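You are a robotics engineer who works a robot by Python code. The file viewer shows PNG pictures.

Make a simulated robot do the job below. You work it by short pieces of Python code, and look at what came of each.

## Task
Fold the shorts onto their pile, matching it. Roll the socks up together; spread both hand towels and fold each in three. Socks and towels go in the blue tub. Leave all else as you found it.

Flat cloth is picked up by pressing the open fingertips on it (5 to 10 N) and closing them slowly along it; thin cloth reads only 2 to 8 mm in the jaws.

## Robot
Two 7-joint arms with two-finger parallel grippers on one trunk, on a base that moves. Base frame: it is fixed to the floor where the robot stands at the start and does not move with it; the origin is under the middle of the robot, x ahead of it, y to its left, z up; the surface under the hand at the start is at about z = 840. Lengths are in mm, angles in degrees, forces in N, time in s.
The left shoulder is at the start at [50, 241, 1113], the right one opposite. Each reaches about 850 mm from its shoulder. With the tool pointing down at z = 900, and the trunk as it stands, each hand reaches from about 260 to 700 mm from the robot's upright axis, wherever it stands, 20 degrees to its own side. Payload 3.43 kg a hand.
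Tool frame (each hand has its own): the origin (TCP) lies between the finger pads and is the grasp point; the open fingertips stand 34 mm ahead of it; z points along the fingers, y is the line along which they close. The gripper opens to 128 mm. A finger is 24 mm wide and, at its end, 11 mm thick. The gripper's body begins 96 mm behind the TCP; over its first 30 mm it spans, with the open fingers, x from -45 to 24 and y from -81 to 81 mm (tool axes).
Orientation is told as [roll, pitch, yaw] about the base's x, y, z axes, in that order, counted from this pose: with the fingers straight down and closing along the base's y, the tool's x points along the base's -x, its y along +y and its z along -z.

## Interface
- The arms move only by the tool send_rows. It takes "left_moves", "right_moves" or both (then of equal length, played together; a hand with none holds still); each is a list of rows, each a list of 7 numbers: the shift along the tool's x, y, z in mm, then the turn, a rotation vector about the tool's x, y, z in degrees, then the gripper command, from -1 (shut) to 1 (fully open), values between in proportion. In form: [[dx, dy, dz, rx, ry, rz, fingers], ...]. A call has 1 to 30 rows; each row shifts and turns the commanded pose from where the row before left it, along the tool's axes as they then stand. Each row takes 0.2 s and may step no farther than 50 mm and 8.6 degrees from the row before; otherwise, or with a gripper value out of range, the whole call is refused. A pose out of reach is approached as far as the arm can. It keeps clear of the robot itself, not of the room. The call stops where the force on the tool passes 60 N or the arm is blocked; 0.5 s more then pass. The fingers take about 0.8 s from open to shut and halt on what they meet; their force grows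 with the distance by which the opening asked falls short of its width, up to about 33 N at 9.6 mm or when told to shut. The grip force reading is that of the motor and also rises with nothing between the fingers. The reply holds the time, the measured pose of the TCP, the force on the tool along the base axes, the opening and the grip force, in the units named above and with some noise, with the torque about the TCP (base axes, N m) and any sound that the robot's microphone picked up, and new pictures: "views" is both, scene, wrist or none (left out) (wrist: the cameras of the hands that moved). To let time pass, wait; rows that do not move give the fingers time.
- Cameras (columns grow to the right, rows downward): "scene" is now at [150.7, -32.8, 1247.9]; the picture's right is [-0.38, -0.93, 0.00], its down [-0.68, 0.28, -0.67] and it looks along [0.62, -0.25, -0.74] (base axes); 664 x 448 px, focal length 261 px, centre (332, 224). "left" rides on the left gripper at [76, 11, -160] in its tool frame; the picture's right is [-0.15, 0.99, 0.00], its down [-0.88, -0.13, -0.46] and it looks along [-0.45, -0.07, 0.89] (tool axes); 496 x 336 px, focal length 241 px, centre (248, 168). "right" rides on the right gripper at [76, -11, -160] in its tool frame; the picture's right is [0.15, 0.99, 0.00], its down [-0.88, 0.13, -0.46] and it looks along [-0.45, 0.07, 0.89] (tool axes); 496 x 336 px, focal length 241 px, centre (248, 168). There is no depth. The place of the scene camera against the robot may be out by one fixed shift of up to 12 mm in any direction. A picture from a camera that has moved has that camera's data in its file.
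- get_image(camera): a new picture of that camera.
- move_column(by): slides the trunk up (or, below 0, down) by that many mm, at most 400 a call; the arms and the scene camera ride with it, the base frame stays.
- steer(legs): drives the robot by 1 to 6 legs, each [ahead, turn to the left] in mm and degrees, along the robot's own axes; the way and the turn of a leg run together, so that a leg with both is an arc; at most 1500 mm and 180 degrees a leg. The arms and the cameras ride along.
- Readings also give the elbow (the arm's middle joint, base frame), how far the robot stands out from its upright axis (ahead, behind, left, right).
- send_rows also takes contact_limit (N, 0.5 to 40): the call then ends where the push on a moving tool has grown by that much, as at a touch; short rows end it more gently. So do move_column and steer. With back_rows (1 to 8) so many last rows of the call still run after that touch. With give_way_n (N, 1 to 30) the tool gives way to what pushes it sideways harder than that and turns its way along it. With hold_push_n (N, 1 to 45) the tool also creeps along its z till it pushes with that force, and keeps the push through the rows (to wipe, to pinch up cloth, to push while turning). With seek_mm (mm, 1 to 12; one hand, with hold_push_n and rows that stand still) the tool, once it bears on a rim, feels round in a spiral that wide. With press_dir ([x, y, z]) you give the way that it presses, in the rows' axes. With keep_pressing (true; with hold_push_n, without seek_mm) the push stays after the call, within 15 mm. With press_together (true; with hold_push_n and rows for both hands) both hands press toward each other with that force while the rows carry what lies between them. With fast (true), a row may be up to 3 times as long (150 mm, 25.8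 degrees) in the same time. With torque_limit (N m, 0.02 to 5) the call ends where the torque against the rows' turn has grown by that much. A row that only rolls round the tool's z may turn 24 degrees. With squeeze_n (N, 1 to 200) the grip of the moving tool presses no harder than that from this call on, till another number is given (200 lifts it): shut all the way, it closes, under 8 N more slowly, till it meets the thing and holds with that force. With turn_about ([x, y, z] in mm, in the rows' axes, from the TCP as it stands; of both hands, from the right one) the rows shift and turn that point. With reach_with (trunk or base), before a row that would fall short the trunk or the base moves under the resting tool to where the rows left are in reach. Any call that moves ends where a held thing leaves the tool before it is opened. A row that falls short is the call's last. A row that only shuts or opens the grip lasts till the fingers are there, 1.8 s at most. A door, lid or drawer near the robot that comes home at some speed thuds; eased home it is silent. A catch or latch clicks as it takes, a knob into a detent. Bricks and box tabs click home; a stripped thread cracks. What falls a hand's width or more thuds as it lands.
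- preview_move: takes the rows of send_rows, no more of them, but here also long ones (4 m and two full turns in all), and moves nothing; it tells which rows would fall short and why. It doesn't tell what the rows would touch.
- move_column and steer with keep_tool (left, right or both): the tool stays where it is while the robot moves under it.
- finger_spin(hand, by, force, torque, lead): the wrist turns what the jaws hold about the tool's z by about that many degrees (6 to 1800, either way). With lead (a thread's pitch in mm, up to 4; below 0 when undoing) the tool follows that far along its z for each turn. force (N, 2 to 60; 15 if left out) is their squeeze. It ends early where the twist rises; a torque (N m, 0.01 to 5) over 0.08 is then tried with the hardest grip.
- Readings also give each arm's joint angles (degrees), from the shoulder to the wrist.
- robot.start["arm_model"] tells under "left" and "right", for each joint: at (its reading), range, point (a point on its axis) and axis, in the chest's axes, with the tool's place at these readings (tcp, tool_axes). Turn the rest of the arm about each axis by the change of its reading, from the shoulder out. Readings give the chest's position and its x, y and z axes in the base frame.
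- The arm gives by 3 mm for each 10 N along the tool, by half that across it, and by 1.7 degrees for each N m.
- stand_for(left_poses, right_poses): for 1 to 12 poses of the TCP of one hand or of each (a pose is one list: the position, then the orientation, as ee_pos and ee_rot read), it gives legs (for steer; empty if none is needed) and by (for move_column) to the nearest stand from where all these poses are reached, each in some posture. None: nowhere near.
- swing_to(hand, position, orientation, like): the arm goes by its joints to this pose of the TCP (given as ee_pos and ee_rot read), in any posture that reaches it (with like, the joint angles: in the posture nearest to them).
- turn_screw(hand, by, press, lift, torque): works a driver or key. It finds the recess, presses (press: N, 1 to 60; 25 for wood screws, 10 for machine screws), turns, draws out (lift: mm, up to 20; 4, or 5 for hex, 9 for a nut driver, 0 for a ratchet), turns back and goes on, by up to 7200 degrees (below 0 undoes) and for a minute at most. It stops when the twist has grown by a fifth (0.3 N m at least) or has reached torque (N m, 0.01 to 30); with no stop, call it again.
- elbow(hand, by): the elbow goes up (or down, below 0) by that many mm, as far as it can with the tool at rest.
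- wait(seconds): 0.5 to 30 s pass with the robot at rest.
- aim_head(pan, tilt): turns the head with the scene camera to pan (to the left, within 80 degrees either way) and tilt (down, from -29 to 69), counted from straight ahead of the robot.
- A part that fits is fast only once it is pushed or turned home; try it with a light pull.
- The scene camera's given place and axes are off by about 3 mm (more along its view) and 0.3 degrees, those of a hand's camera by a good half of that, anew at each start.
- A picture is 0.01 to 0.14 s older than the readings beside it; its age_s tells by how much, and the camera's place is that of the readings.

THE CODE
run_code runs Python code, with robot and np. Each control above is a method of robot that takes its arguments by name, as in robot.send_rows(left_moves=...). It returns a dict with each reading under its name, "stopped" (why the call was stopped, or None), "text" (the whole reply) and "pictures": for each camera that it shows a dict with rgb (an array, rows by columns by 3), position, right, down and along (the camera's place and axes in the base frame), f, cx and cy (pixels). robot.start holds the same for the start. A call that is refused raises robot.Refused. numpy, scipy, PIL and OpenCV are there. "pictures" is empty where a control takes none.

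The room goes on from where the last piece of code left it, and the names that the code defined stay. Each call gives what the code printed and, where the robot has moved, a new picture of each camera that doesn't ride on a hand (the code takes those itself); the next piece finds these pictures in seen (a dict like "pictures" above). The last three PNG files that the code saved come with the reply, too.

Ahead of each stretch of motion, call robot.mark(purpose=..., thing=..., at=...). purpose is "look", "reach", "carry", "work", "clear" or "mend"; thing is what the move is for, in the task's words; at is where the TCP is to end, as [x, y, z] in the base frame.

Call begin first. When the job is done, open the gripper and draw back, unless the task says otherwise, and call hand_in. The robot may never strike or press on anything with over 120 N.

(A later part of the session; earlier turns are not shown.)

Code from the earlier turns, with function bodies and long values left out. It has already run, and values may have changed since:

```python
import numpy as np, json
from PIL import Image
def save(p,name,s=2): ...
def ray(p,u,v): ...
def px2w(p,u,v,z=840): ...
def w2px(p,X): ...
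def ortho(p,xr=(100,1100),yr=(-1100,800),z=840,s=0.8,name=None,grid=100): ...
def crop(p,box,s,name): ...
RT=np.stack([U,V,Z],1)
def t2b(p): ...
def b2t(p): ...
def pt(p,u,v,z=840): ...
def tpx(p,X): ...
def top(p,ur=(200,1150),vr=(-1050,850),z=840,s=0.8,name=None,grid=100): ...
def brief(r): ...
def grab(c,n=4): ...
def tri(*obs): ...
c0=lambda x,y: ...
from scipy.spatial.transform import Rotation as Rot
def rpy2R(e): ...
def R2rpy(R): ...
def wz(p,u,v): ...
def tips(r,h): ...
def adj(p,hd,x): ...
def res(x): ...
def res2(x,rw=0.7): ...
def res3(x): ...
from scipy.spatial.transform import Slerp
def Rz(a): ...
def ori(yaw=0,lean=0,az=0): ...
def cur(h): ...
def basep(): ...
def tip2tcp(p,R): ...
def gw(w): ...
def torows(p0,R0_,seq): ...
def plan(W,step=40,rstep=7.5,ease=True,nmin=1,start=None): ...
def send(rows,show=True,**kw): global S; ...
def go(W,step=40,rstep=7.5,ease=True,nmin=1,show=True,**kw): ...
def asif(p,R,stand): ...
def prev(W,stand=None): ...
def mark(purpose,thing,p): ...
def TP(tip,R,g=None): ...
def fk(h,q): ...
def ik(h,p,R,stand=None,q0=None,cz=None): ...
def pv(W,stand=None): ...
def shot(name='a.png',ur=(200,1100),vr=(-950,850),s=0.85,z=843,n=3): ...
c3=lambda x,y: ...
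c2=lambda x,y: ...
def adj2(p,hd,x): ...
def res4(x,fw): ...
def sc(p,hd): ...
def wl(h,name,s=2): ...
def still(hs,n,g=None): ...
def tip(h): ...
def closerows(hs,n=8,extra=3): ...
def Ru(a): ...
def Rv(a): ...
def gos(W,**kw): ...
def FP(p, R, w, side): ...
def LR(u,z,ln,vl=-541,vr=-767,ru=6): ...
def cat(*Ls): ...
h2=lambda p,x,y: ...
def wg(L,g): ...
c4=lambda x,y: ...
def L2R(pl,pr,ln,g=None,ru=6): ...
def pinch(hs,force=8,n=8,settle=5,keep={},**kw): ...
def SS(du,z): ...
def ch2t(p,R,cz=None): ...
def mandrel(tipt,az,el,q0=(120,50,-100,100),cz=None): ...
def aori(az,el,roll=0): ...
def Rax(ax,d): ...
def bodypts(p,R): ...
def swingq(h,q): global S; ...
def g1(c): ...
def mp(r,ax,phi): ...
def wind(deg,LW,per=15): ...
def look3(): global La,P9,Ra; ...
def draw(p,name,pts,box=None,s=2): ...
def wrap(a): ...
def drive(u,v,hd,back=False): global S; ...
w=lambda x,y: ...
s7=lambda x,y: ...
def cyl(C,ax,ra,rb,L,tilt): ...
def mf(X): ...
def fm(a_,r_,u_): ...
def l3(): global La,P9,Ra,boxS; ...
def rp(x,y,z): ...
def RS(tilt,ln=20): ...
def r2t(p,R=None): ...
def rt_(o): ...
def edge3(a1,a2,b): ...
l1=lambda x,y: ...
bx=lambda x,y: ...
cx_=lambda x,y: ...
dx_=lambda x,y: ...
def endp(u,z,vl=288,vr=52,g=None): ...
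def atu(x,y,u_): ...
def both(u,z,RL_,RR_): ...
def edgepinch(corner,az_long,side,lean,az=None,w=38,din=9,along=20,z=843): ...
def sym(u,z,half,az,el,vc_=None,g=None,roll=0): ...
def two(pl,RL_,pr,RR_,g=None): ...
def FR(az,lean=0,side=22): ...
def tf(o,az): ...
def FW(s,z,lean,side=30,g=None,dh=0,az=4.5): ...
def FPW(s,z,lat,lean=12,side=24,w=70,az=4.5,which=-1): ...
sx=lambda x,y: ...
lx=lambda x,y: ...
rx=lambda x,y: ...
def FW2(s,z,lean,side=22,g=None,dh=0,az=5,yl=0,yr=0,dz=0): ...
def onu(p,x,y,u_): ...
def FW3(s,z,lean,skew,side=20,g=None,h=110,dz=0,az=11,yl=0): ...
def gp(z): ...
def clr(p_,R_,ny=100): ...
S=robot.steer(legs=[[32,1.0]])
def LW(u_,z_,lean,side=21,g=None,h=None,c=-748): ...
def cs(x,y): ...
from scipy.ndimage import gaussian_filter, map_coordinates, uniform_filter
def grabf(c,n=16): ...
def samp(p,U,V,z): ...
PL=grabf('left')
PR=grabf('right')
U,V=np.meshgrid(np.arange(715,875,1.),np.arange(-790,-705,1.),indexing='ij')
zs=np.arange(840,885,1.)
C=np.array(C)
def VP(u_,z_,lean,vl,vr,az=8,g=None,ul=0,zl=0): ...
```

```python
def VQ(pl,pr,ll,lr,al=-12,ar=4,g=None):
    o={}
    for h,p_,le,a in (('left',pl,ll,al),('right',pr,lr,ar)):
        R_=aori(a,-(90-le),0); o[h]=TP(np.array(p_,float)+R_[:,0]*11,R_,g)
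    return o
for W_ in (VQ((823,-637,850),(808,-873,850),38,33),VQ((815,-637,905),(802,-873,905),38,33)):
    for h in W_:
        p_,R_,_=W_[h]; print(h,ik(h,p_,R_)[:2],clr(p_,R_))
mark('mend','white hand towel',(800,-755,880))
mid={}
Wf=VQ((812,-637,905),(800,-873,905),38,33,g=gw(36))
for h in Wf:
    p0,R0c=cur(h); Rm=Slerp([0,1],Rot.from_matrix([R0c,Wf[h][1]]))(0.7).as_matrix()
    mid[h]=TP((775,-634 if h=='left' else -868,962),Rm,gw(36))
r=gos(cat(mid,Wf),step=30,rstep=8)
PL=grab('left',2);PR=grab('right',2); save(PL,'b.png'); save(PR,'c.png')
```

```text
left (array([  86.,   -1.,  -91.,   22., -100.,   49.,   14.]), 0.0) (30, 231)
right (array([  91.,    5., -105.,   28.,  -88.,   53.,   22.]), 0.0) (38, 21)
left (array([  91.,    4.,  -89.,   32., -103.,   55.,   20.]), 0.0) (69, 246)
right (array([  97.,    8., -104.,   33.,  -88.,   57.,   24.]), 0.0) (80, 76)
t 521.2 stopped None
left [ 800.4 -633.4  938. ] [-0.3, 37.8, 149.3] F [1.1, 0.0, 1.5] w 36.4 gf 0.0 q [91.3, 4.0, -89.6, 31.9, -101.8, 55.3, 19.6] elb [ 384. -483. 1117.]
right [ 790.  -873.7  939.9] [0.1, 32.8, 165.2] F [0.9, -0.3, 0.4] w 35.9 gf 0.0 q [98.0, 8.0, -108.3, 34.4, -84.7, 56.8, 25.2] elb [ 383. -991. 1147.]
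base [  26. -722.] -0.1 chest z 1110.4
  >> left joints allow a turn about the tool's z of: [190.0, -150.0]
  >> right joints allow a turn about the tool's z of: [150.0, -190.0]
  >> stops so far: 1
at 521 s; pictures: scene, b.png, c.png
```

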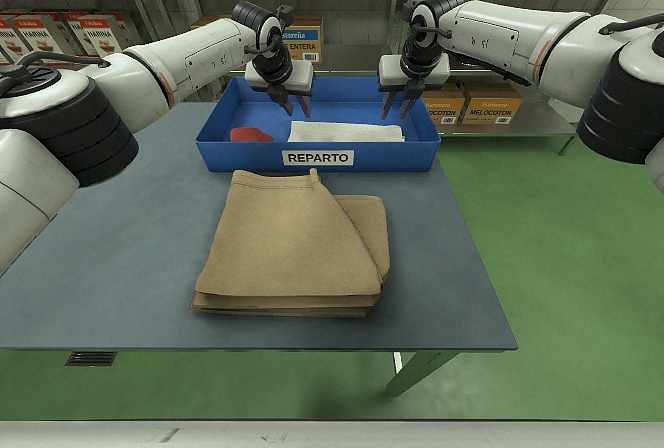

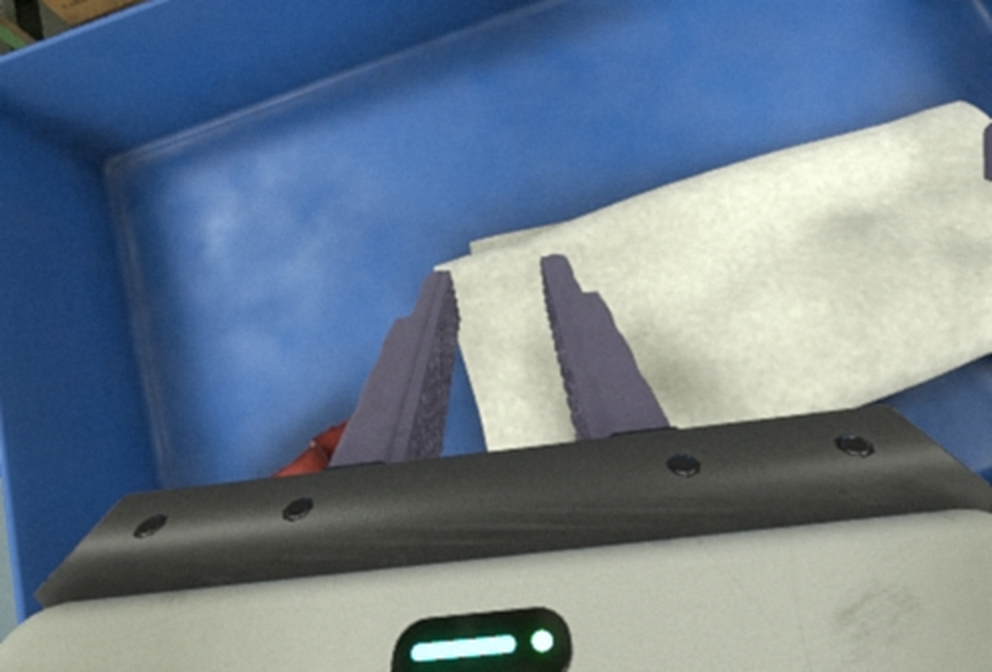

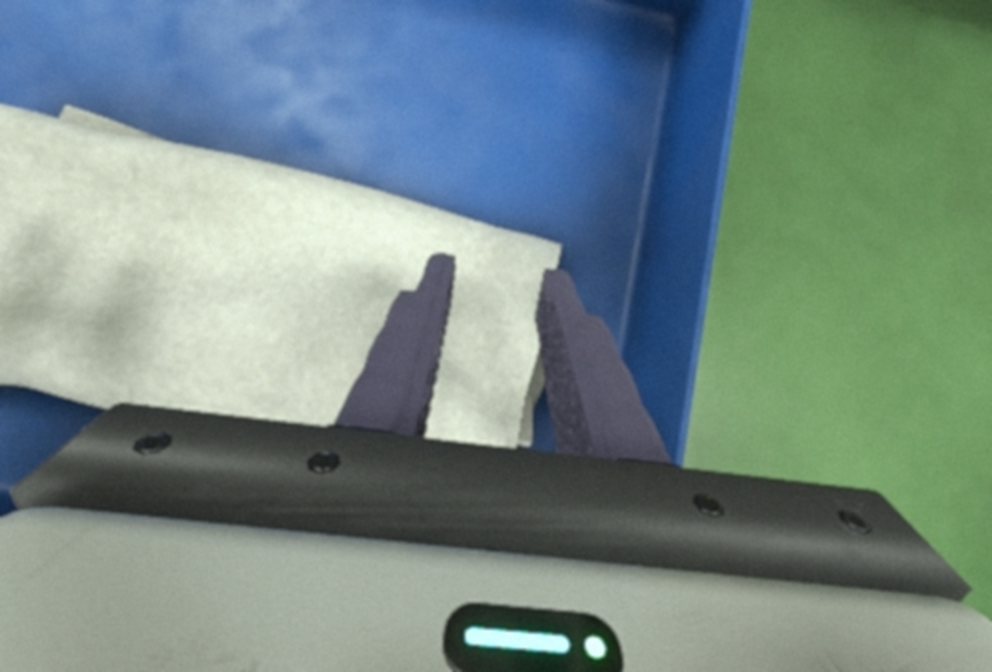

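```python
P=sc(grab('scene',3),S['robot x, y, heading'][2])
print('hemL',tri(h2(PL,470,242),h2(PR,65,105)))
print('foldR',tri(h2(PL,963,101),h2(PR,561,244)))
for z in (852,860,868):
    print(z,'foldL',pt(PL,434/2,266/2,z).round(),'edgeL',pt(PL,462/2,350/2,z).round(),pt(PL,486/2,450/2,z).round(),'foldR',pt(PR,561/2,244/2,z).round(),'edgeR',pt(PR,535/2,365/2,z).round(),pt(PR,517/2,443/2,z).round(),'far',pt(PL,580/2,218/2,z).round(),pt(PR,450/2,212/2,z).round())
print(tri(h2(PL,434,266),(P,291.5,121.5)))
```

```text
hemL (array([ 869.3, -632.7,  854. ]), [0.8, 0.8])
foldR (array([ 849.9, -904.5,  860.4]), [1.3, 1.3])
852 foldL [ 863. -609.  852.] edgeL [ 811. -609.  852.] [ 756. -605.  852.] foldR [ 854. -906.  852.] edgeR [ 784. -904.  852.] [ 741. -902.  852.] far [ 861. -696.  852.] [ 859. -841.  852.]
860 foldL [ 860. -610.  860.] edgeL [ 810. -610.  860.] [ 756. -606.  860.] foldR [ 851. -905.  860.] edgeR [ 784. -903.  860.] [ 742. -901.  860.] far [ 858. -694.  860.] [ 856. -842.  860.]
868 foldL [ 856. -611.  868.] edgeL [ 808. -611.  868.] [ 756. -607.  868.] foldR [ 849. -903.  868.] edgeR [ 783. -901.  868.] [ 743. -900.  868.] far [ 855. -692.  868.] [ 853. -843.  868.]
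(array([ 856.6, -609. ,  867.1]), [1.5, 1.5])
at 521 s; pictures: none, as the robot has not moved
```

```python
r=gos(cat(VQ((815,-637,857),(806,-875,857),38,33)),step=18,show=False)
print(tip('left').round(),tip('right').round(),S['left_force'],S['right_force'])
pinch(['left','right'],force=6,n=8,settle=4,keep={'left':1,'right':-1})
PL=grab('left',1);PR=grab('right',1); save(PL,'b.png'); save(PR,'c.png')
```

```text
[ 823. -640.  864.] [ 816. -874.  865.] [0.9, -1.7, 2.1] [0.3, 0.6, 3.7]
pressed [('left', array([ 824.9, -640.3,  862.2]), [-0.5, 0.4, 5.2]), ('right', array([ 817. , -874.4,  864.9]), [0.5, 0.6, 4.0])]
t 526.9 stopped None
left [ 805.1 -649.9  888.4] [-0.3, 38.6, 149.0] F [3.1, 2.1, 7.0] w 3.1 gf 32.3 q [86.2, -1.5, -90.0, 23.5, -102.3, 49.3, 17.0] elb [ 382. -512. 1090.]
right [ 801.  -862.8  891.7] [0.5, 33.6, 165.5] F [-0.5, -2.9, 7.2] w 7.0 gf 9.2 q [91.2, 1.8, -107.7, 23.2, -84.9, 52.5, 20.9] elb [ 385. -957. 1111.]
base [  26. -722.] -0.2 chest z 1110.4
  >> left joints allow a turn about the tool's z of: [190.0, -150.0]
  >> right joints allow a turn about the tool's z of: [150.0, -190.0]
  >> stops so far: 1
[array([ 825.9, -654.2,  861.8]), array([ 819.8, -861.7,  863.4])]
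at 527 s; pictures: scene, b.png, c.png
```

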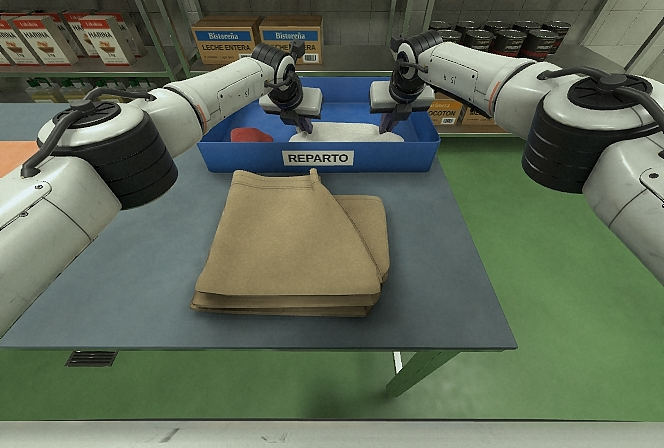

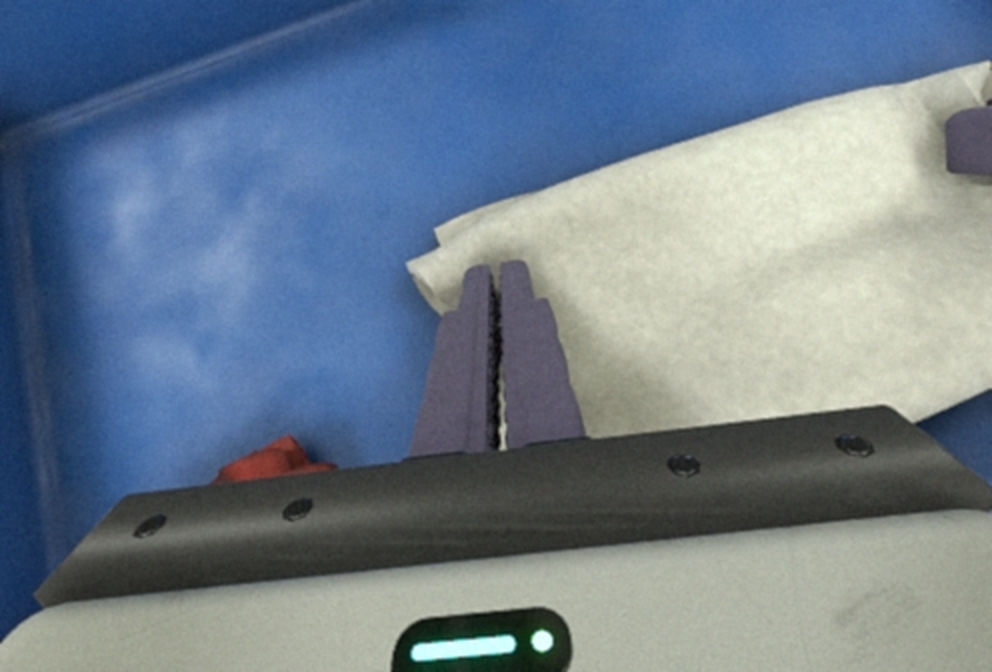

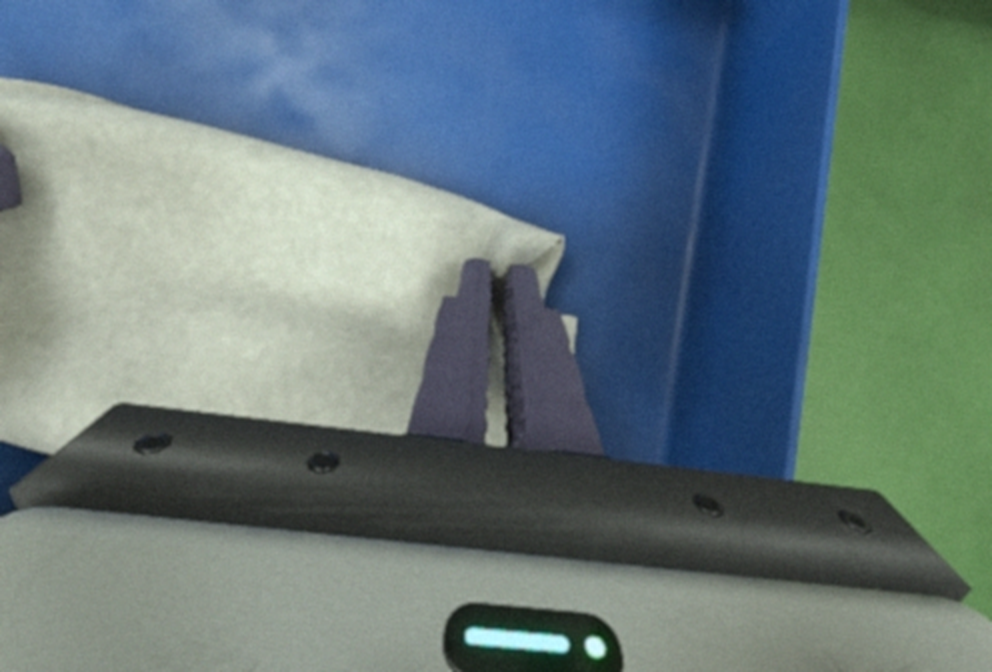

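```python
tl,tr=tip('left'),tip('right'); RL0=cur('left')[1]; RR0=cur('right')[1]
r=gos(cat(two(tl+[-1,0,7],RL0,tr+[-1,0,7],RR0),two(tl+[-3,0,14],RL0,tr+[-2,0,14],RR0),two(tl+[-20,0,55],RL0,tr+[-15,0,55],RR0)),step=9)
PL=grab('left',1);PR=grab('right',1); save(PL,'b.png'); save(PR,'c.png')
P=g1('scene'); crop(P,(200,30,460,190),4,'a.png')
```

```text
t 529.5 stopped None
left [ 785.2 -651.1  939.7] [-0.1, 38.1, 149.0] F [1.4, -0.5, -2.4] w 2.9 gf 33.3 q [91.9, 6.6, -91.2, 40.9, -104.2, 55.9, 26.9] elb [ 383. -468. 1120.]
right [ 785.8 -861.4  940.9] [0.2, 33.1, 165.4] F [1.8, -0.9, -1.8] w 6.0 gf 5.2 q [98.5, 7.9, -108.4, 36.9, -86.2, 56.6, 28.0] elb [ 382. -991. 1150.]
base [  26. -722.] -0.2 chest z 1110.4
  >> left joints allow a turn about the tool's z of: [200.0, -150.0]
  >> right joints allow a turn about the tool's z of: [140.0, -200.0]
  >> stops so far: 1
at 530 s; pictures: scene, b.png, c.png, a.png
```

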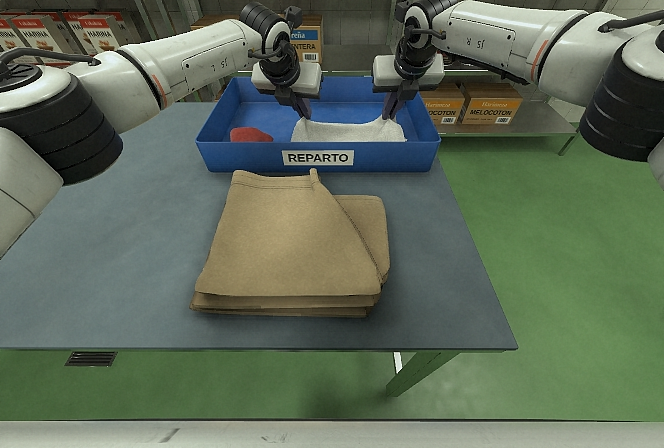

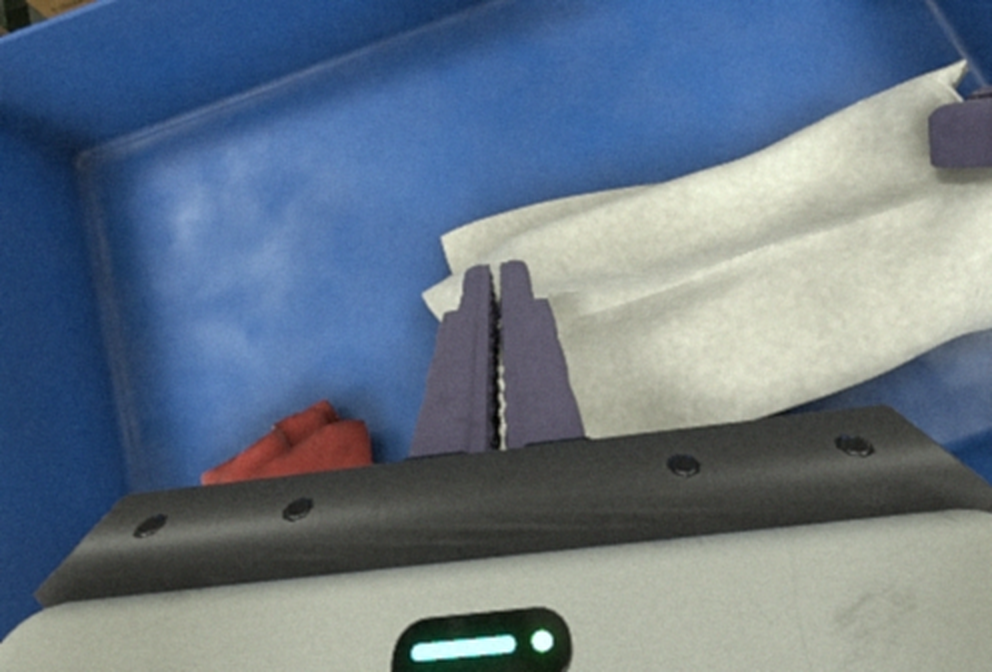

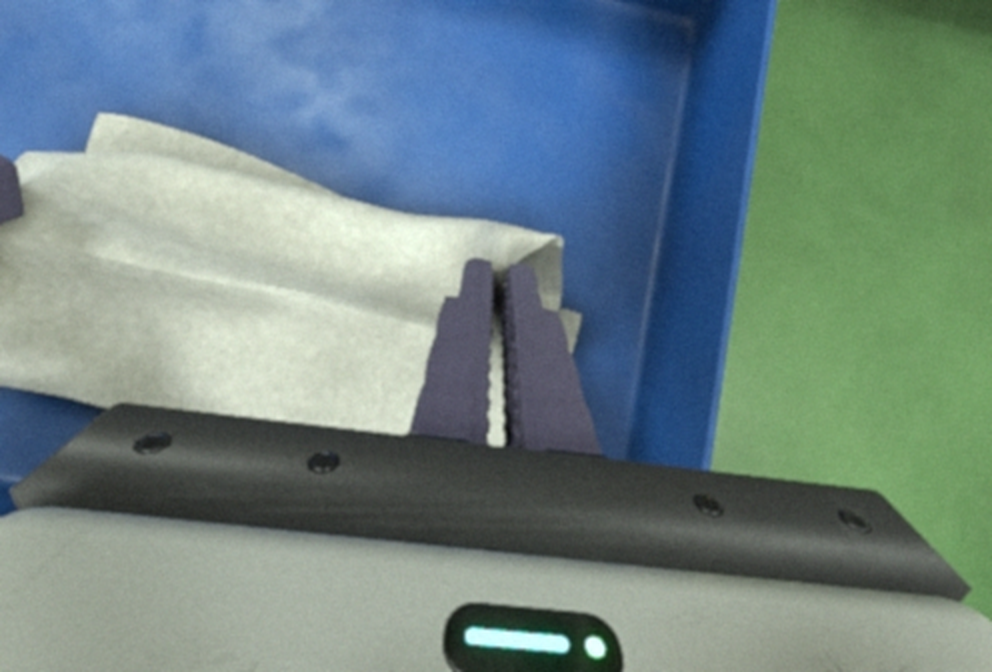

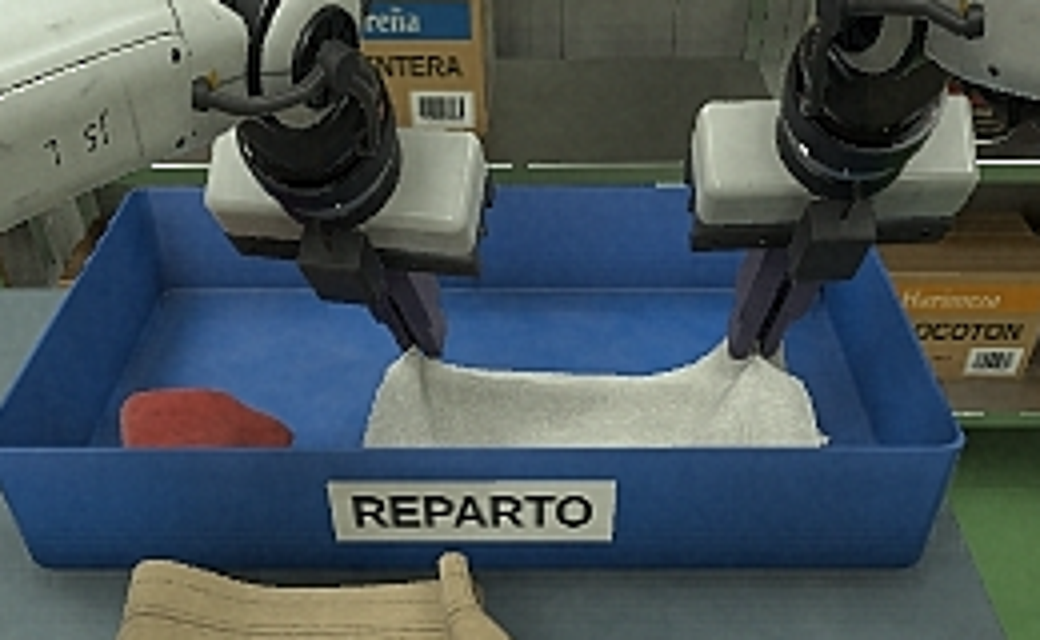

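```python
r=gos(cat(two(tl+[-45,7,100],RL0,tr+[-39,-7,100],RR0)),step=14)
PL=grab('left',1);PR=grab('right',1); save(PL,'b.png'); save(PR,'c.png')
P=g1('scene'); crop(P,(200,30,460,190),4,'a.png')
```

```text
t 531.2 stopped None
left [ 759.9 -643.   987.8] [0.0, 38.7, 149.0] F [-1.4, -3.0, -1.5] w 2.9 gf 32.7 q [96.9, 13.7, -91.0, 54.8, -105.2, 61.0, 33.5] elb [ 377. -431. 1147.]
right [ 761.8 -869.5  992.3] [0.2, 33.7, 165.4] F [1.9, 2.1, -2.4] w 6.5 gf 7.2 q [105.8, 14.7, -108.6, 50.5, -87.4, 60.0, 34.2] elb [  370. -1027.  1187.]
base [  26. -722.] -0.2 chest z 1110.3
  >> left joints allow a turn about the tool's z of: [200.0, -140.0]
  >> right joints allow a turn about the tool's z of: [140.0, -200.0]
  >> stops so far: 1
at 531 s; pictures: scene, b.png, c.png, a.png
```

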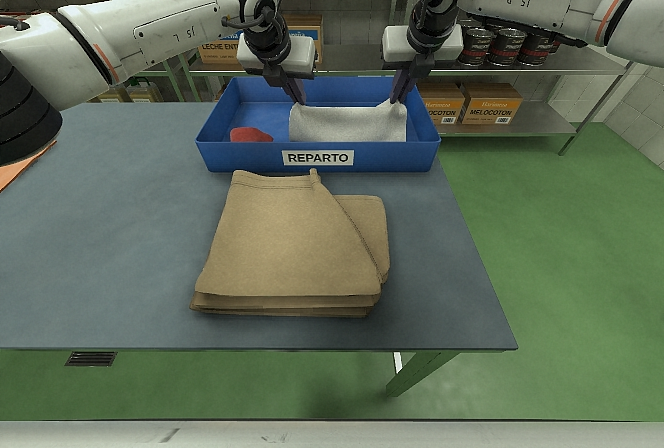

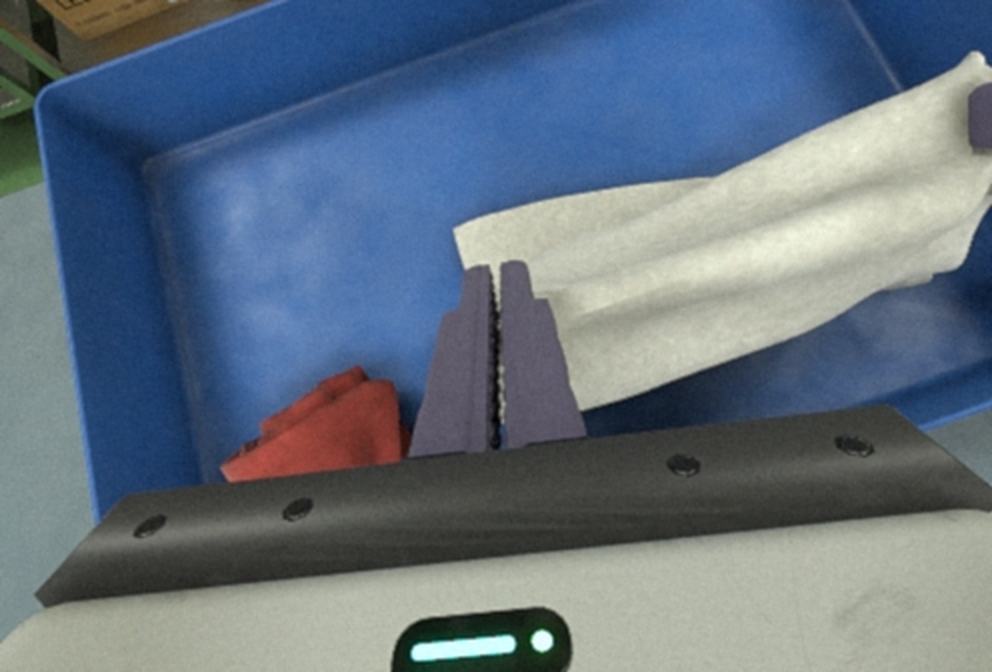

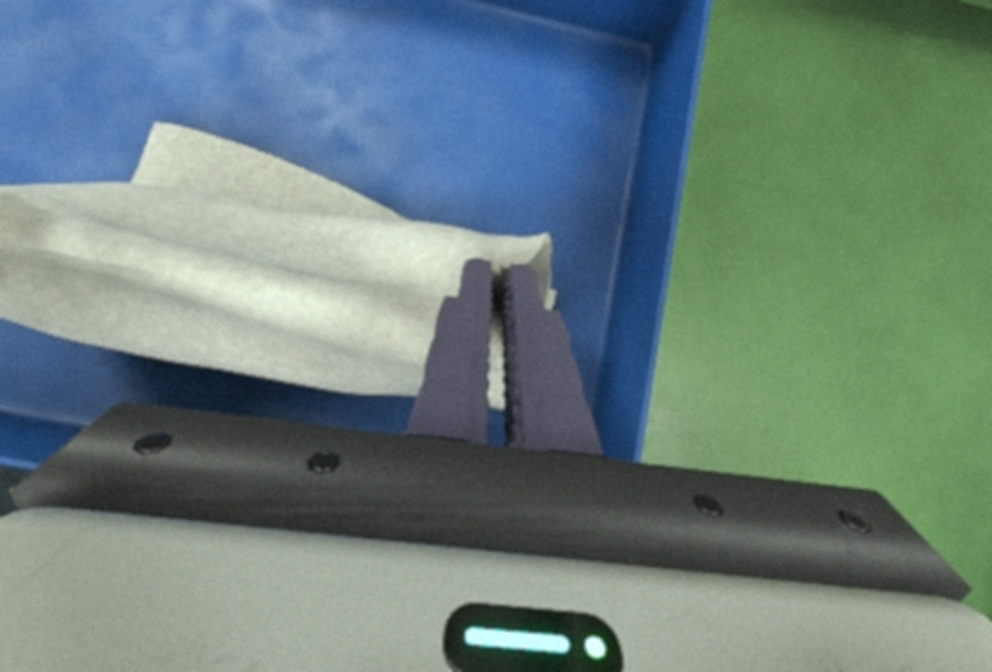

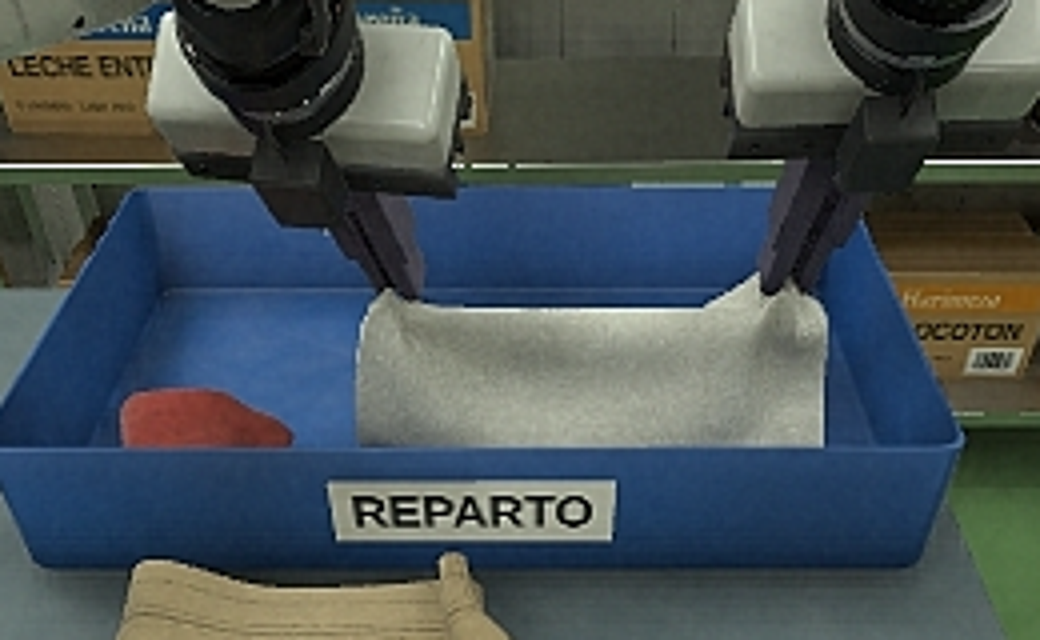

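```python
def HW(u_,z_,dl,c=-757,h=113,g=None,du=0,dz=0,dlr=None):
    "tips at u_,z_; dl = added forward lean"
    return two((u_+du,c+h,z_+dz),Rv(-dl)@RL0,(u_,c-h,z_),Rv(-(dl if dlr is None else dlr))@RR0,g)
print(tip('left'),tip('right'))
r=gos(cat(HW(788,1040,4),HW(800,1110,10,dlr=13),HW(808,1180,15,dlr=20)),step=26)
PL=grab('left',1);PR=grab('right',1); save(PL,'b.png'); save(PR,'c.png')
P=g1('scene'); crop(P,(200,0,460,180),4,'a.png')
```

```text
[ 780.6432353  -647.51994133  961.26536615] [ 780.668072   -868.20698222  964.01373218]
t 533.6 stopped None
left [ 781.6 -639.5 1200.5] [-5.4, 53.1, 145.1] F [-0.7, -1.1, -1.5] w 2.9 gf 32.9 q [112.2, 8.2, -85.2, 42.1, -104.7, 63.6, 24.2] elb [ 359. -460. 1229.]
right [ 780.3 -870.5 1200.7] [2.7, 53.3, 167.3] F [1.7, 1.9, -1.7] w 6.0 gf 5.5 q [120.0, 14.5, -104.4, 48.6, -92.9, 58.9, 33.8] elb [  342. -1026.  1258.]
base [  26. -722.] -0.2 chest z 1110.3
  >> left joints allow a turn about the tool's z of: [190.0, -150.0]
  >> right joints allow a turn about the tool's z of: [130.0, -200.0]
  >> stops so far: 1
at 535 s; pictures: scene, b.png, c.png, a.png
```

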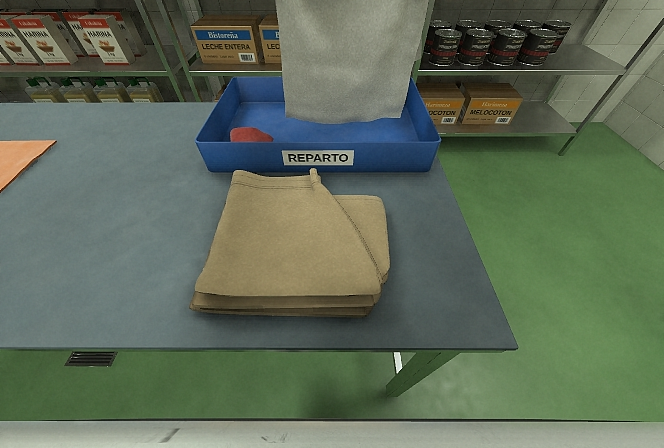

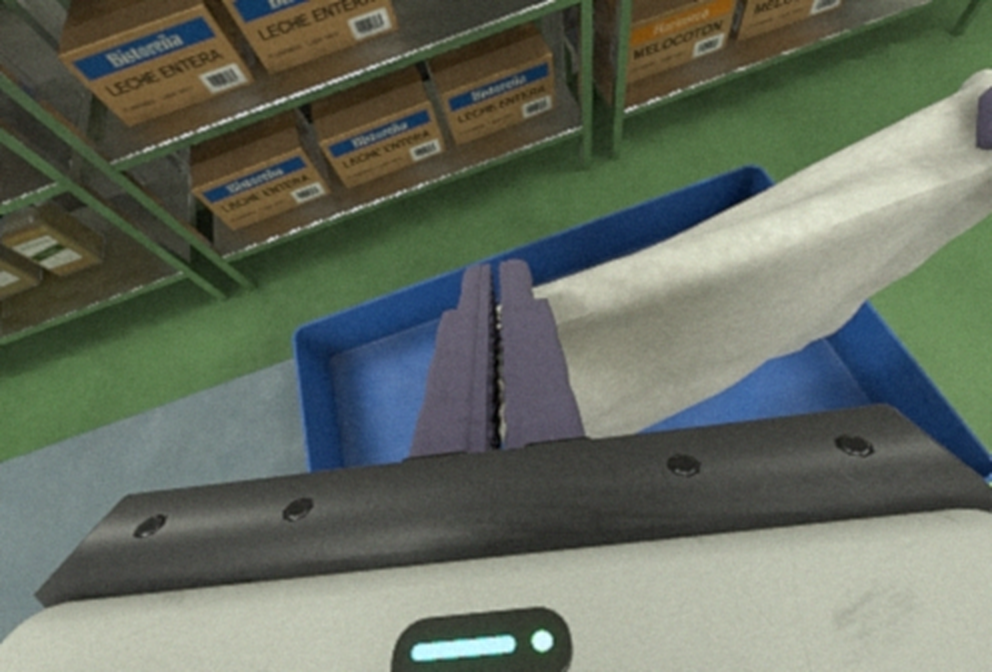

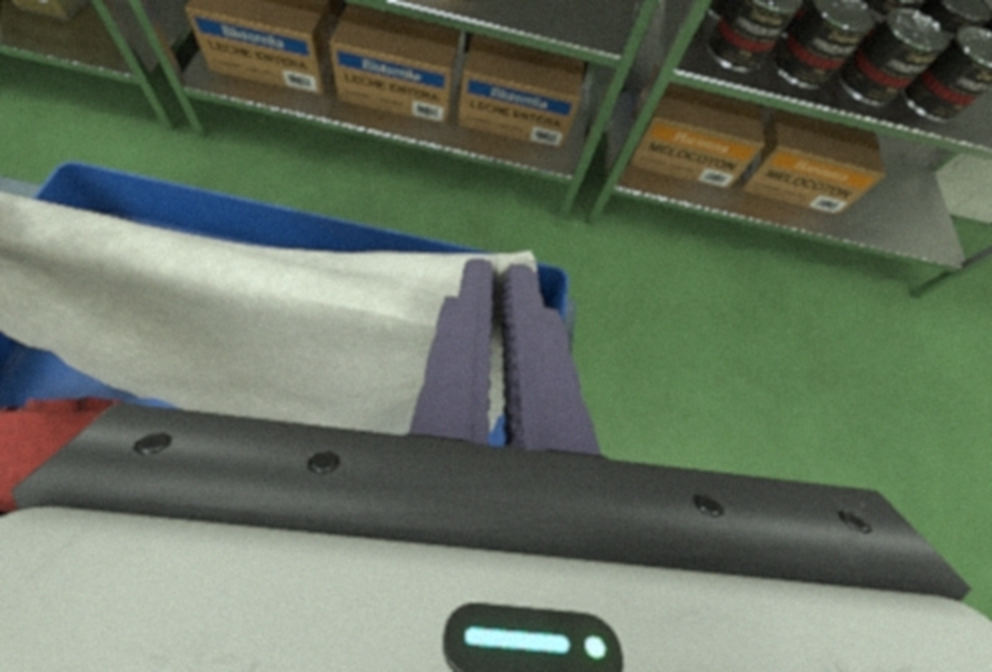

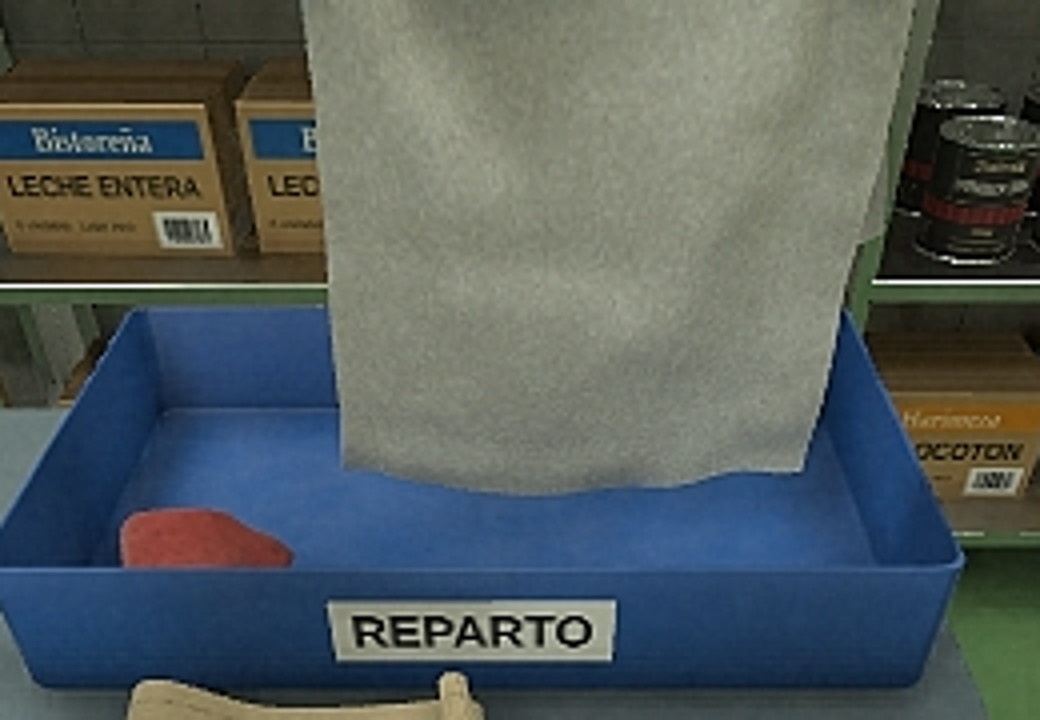

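```python
P=sc(grab('scene',3),S['robot x, y, heading'][2]); crop(P,(260,0,440,140),6,'a.png')
for nm,x_,y_ in (('longL',285.6,117),('longM',332,123.5),('longR',400.7,117.7),('shortR',419.3,59.3)):
    print(nm,[onu(P,x_,y_,u_).tolist() for u_ in (790,810,830,850)])
for c_ in ((835,335),(800,348),(865,300)):
    print(c_,tri((P,400.7,117.7),h2(PL,*c_)))
for c_ in ((50,352),(175,406),(120,400)):
    print(c_,tri((P,285.6,117),h2(PR,*c_)))
```

```text
longL [[790.0, -606.0, 915.0], [810.0, -602.0, 905.0], [830.0, -598.0, 894.0], [850.0, -594.0, 884.0]]
longM [[790.0, -722.0, 898.0], [810.0, -722.0, 887.0], [830.0, -722.0, 876.0], [850.0, -722.0, 865.0]]
longR [[790.0, -895.0, 913.0], [810.0, -900.0, 903.0], [830.0, -906.0, 892.0], [850.0, -912.0, 881.0]]
shortR [[790.0, -907.0, 1042.0], [810.0, -913.0, 1036.0], [830.0, -919.0, 1029.0], [850.0, -925.0, 1023.0]]
(835, 335) (array([ 807.5, -910. ,  911. ]), [12.4, 12.4])
(800, 348) (array([ 812.1, -899.2,  900.4]), [2.1, 2.1])
(865, 300) (array([ 821.6, -926.7,  916.4]), [30.2, 30.2])
(50, 352) (array([ 793.2, -577.9,  942.3]), [38.8, 38.8])
(175, 406) (array([ 791.9, -613.2,  909.4]), [9.1, 9.1])
(120, 400) (array([ 780.8, -599.8,  925.8]), [9.6, 9.6])
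at 536 s; pictures: a.png
```

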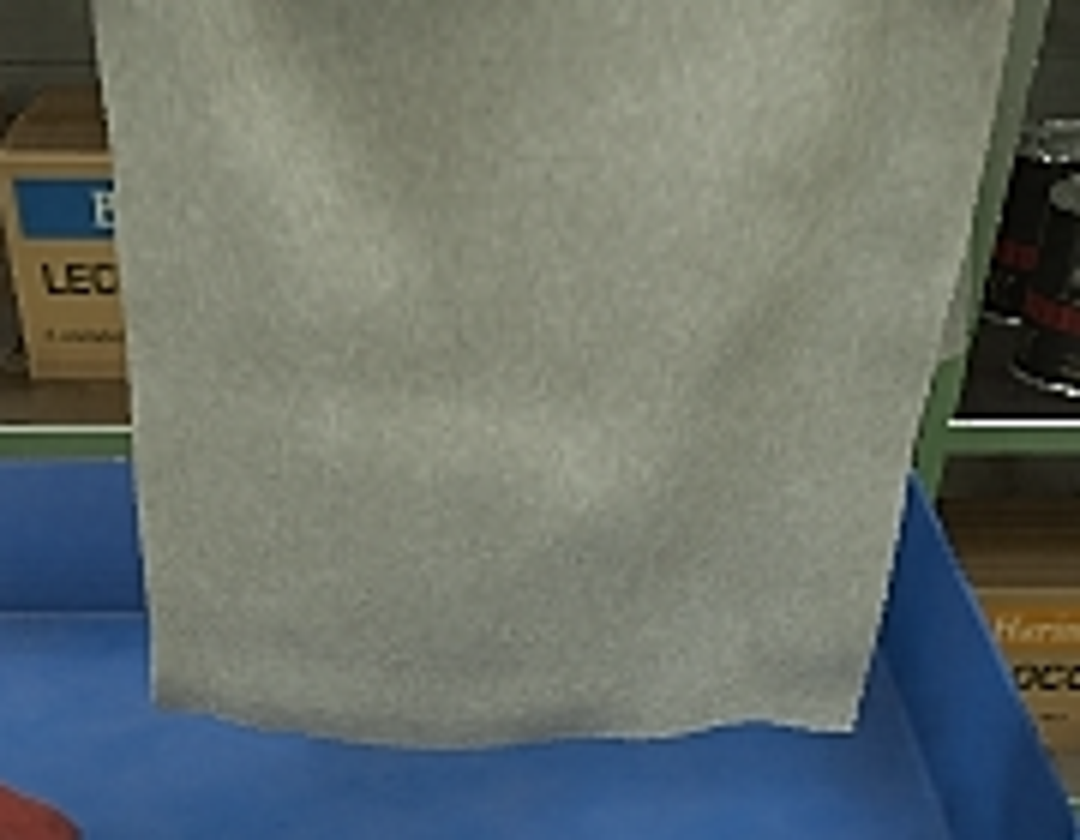

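```python
def clr(p_,R_,ny=100):
    X,Y,Z=np.meshgrid(np.linspace(-45,24,5),np.linspace(-ny,ny,41),np.linspace(-160,-96,5)); A=np.stack([X.ravel(),Y.ravel(),Z.ravel()],1)
    X,Y,Z=np.meshgrid([-12,12],np.linspace(-36,36,5),np.linspace(-96,34,27)); B=np.stack([X.ravel(),Y.ravel(),Z.ravel()],1)
    Q=p_+np.r_[A,B]@R_.T
    d1=np.hypot(np.maximum(0,np.abs(Q[:,0]-666)-4),np.maximum(0,Q[:,2]-920)).min()
    d2=np.hypot(np.maximum(0,np.abs(Q[:,1]+955)-6),np.maximum(0,Q[:,2]-920)).min()
    return round(d1),round(d2)
def HL(u_,z_,L,**k): return HW(u_,z_,L-38,dlr=L-33,**k)
path=[(822,1122,55),(865,1078,60),(900,1040,62),(885,1015,57),(802,936,38),(748,888,26),(718,866,20)]
for a in path:
    W_=HL(*a); print(a,[(ik(h,*W_[h][:2])[1],clr(*W_[h][:2])) for h in W_])
mark('mend','white hand towel',(718,-757,895))
r=gos(cat(*[HL(*a) for a in path]),step=22)
PL=grab('left',1);PR=grab('right',1); save(PL,'b.png'); save(PR,'c.png')
P=g1('scene'); crop(P,(200,30,460,190),4,'a.png')
```

```text
(822, 1122, 55) [(0.0, (233, 328)), (0.0, (235, 198))]
(865, 1078, 60) [(0.0, (181, 290)), (0.0, (187, 155))]
(900, 1040, 62) [(0.0, (153, 266)), (0.0, (161, 119))]
(885, 1015, 57) [(0.0, (136, 261)), (0.0, (144, 96))]
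(802, 936, 38) [(0.0, (89, 248)), (0.0, (89, 43))]
(748, 888, 26) [(0.0, (38, 240)), (0.0, (41, 41))]
(718, 866, 20) [(0.0, (9, 234)), (0.0, (12, 40))]
t 540.6 stopped None
left [ 706.2 -638.9  898.6] [3.9, 21.3, 151.4] F [2.0, -4.6, 1.3] w 2.9 gf 32.4 q [89.9, 13.0, -88.1, 52.5, -98.5, 70.9, 29.9] elb [ 380. -434. 1111.]
right [ 707.5 -871.7  897.4] [-0.4, 21.2, 164.9] F [2.6, 3.1, 0.3] w 6.0 gf 5.5 q [99.9, 17.5, -109.7, 57.2, -85.2, 63.7, 36.9] elb [  373. -1042.  1156.]
base [  26. -722.] -0.2 chest z 1111.0
  >> left joints allow a turn about the tool's z of: [200.0, -140.0]
  >> right joints allow a turn about the tool's z of: [140.0, -200.0]
  >> stops so far: 1
at 541 s; pictures: scene, b.png, c.png, a.png
```

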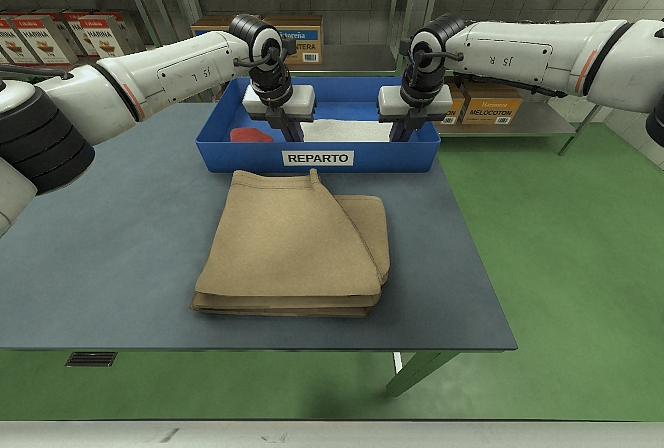

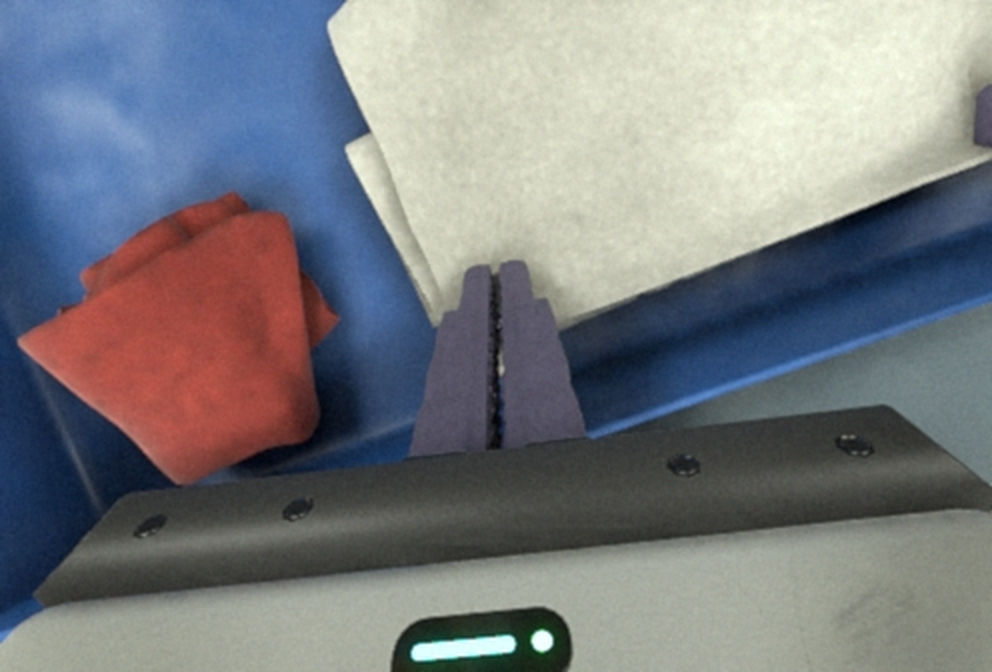

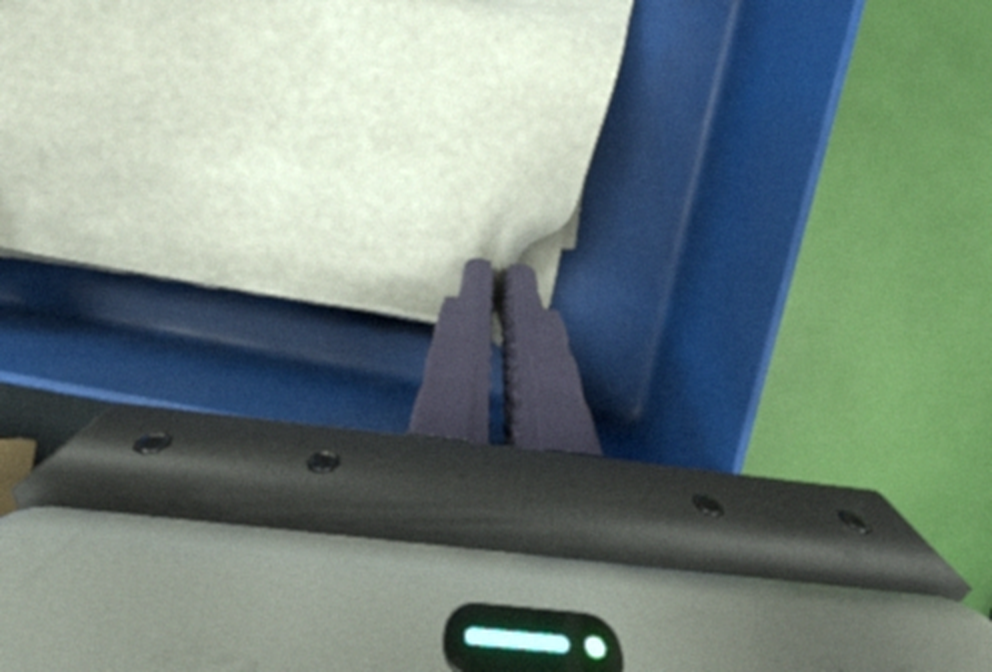

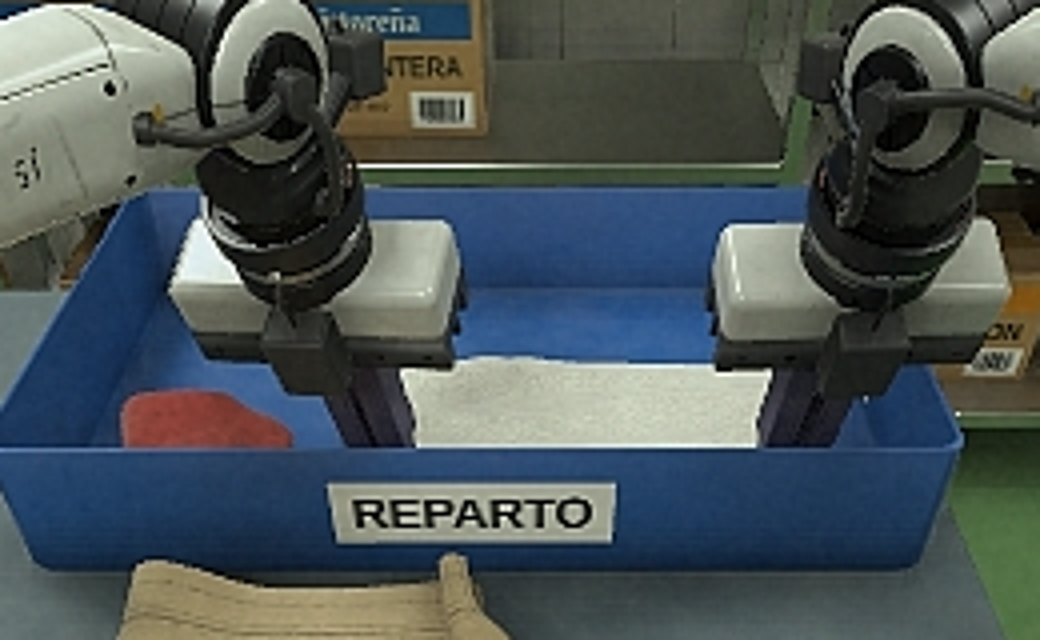

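```python
PL=grab('left',4);PR=grab('right',4);P=sc(grab('scene',3),S['robot x, y, heading'][2])
top(PL,(660,930),(-960,-540),856,2.4,'b.png',50); top(PR,(660,930),(-960,-540),856,2.4,'c.png',50)
crop(PL,(140,0,300,180),5,'a.png')
print([pt(P,x,y,z).round() for x,y in((305,122),(322,119.5),(350,120.5),(390,121.5)) for z in (850,862)])
```

```text
[array([ 886., -642.,  850.]), array([ 864., -645.,  862.]), array([ 901., -692.,  850.]), array([ 878., -693.,  862.]), array([ 895., -775.,  850.]), array([ 873., -774.,  862.]), array([ 889., -893.,  850.]), array([ 867., -888.,  862.])]
at 541 s; pictures: b.png, c.png, a.png
```

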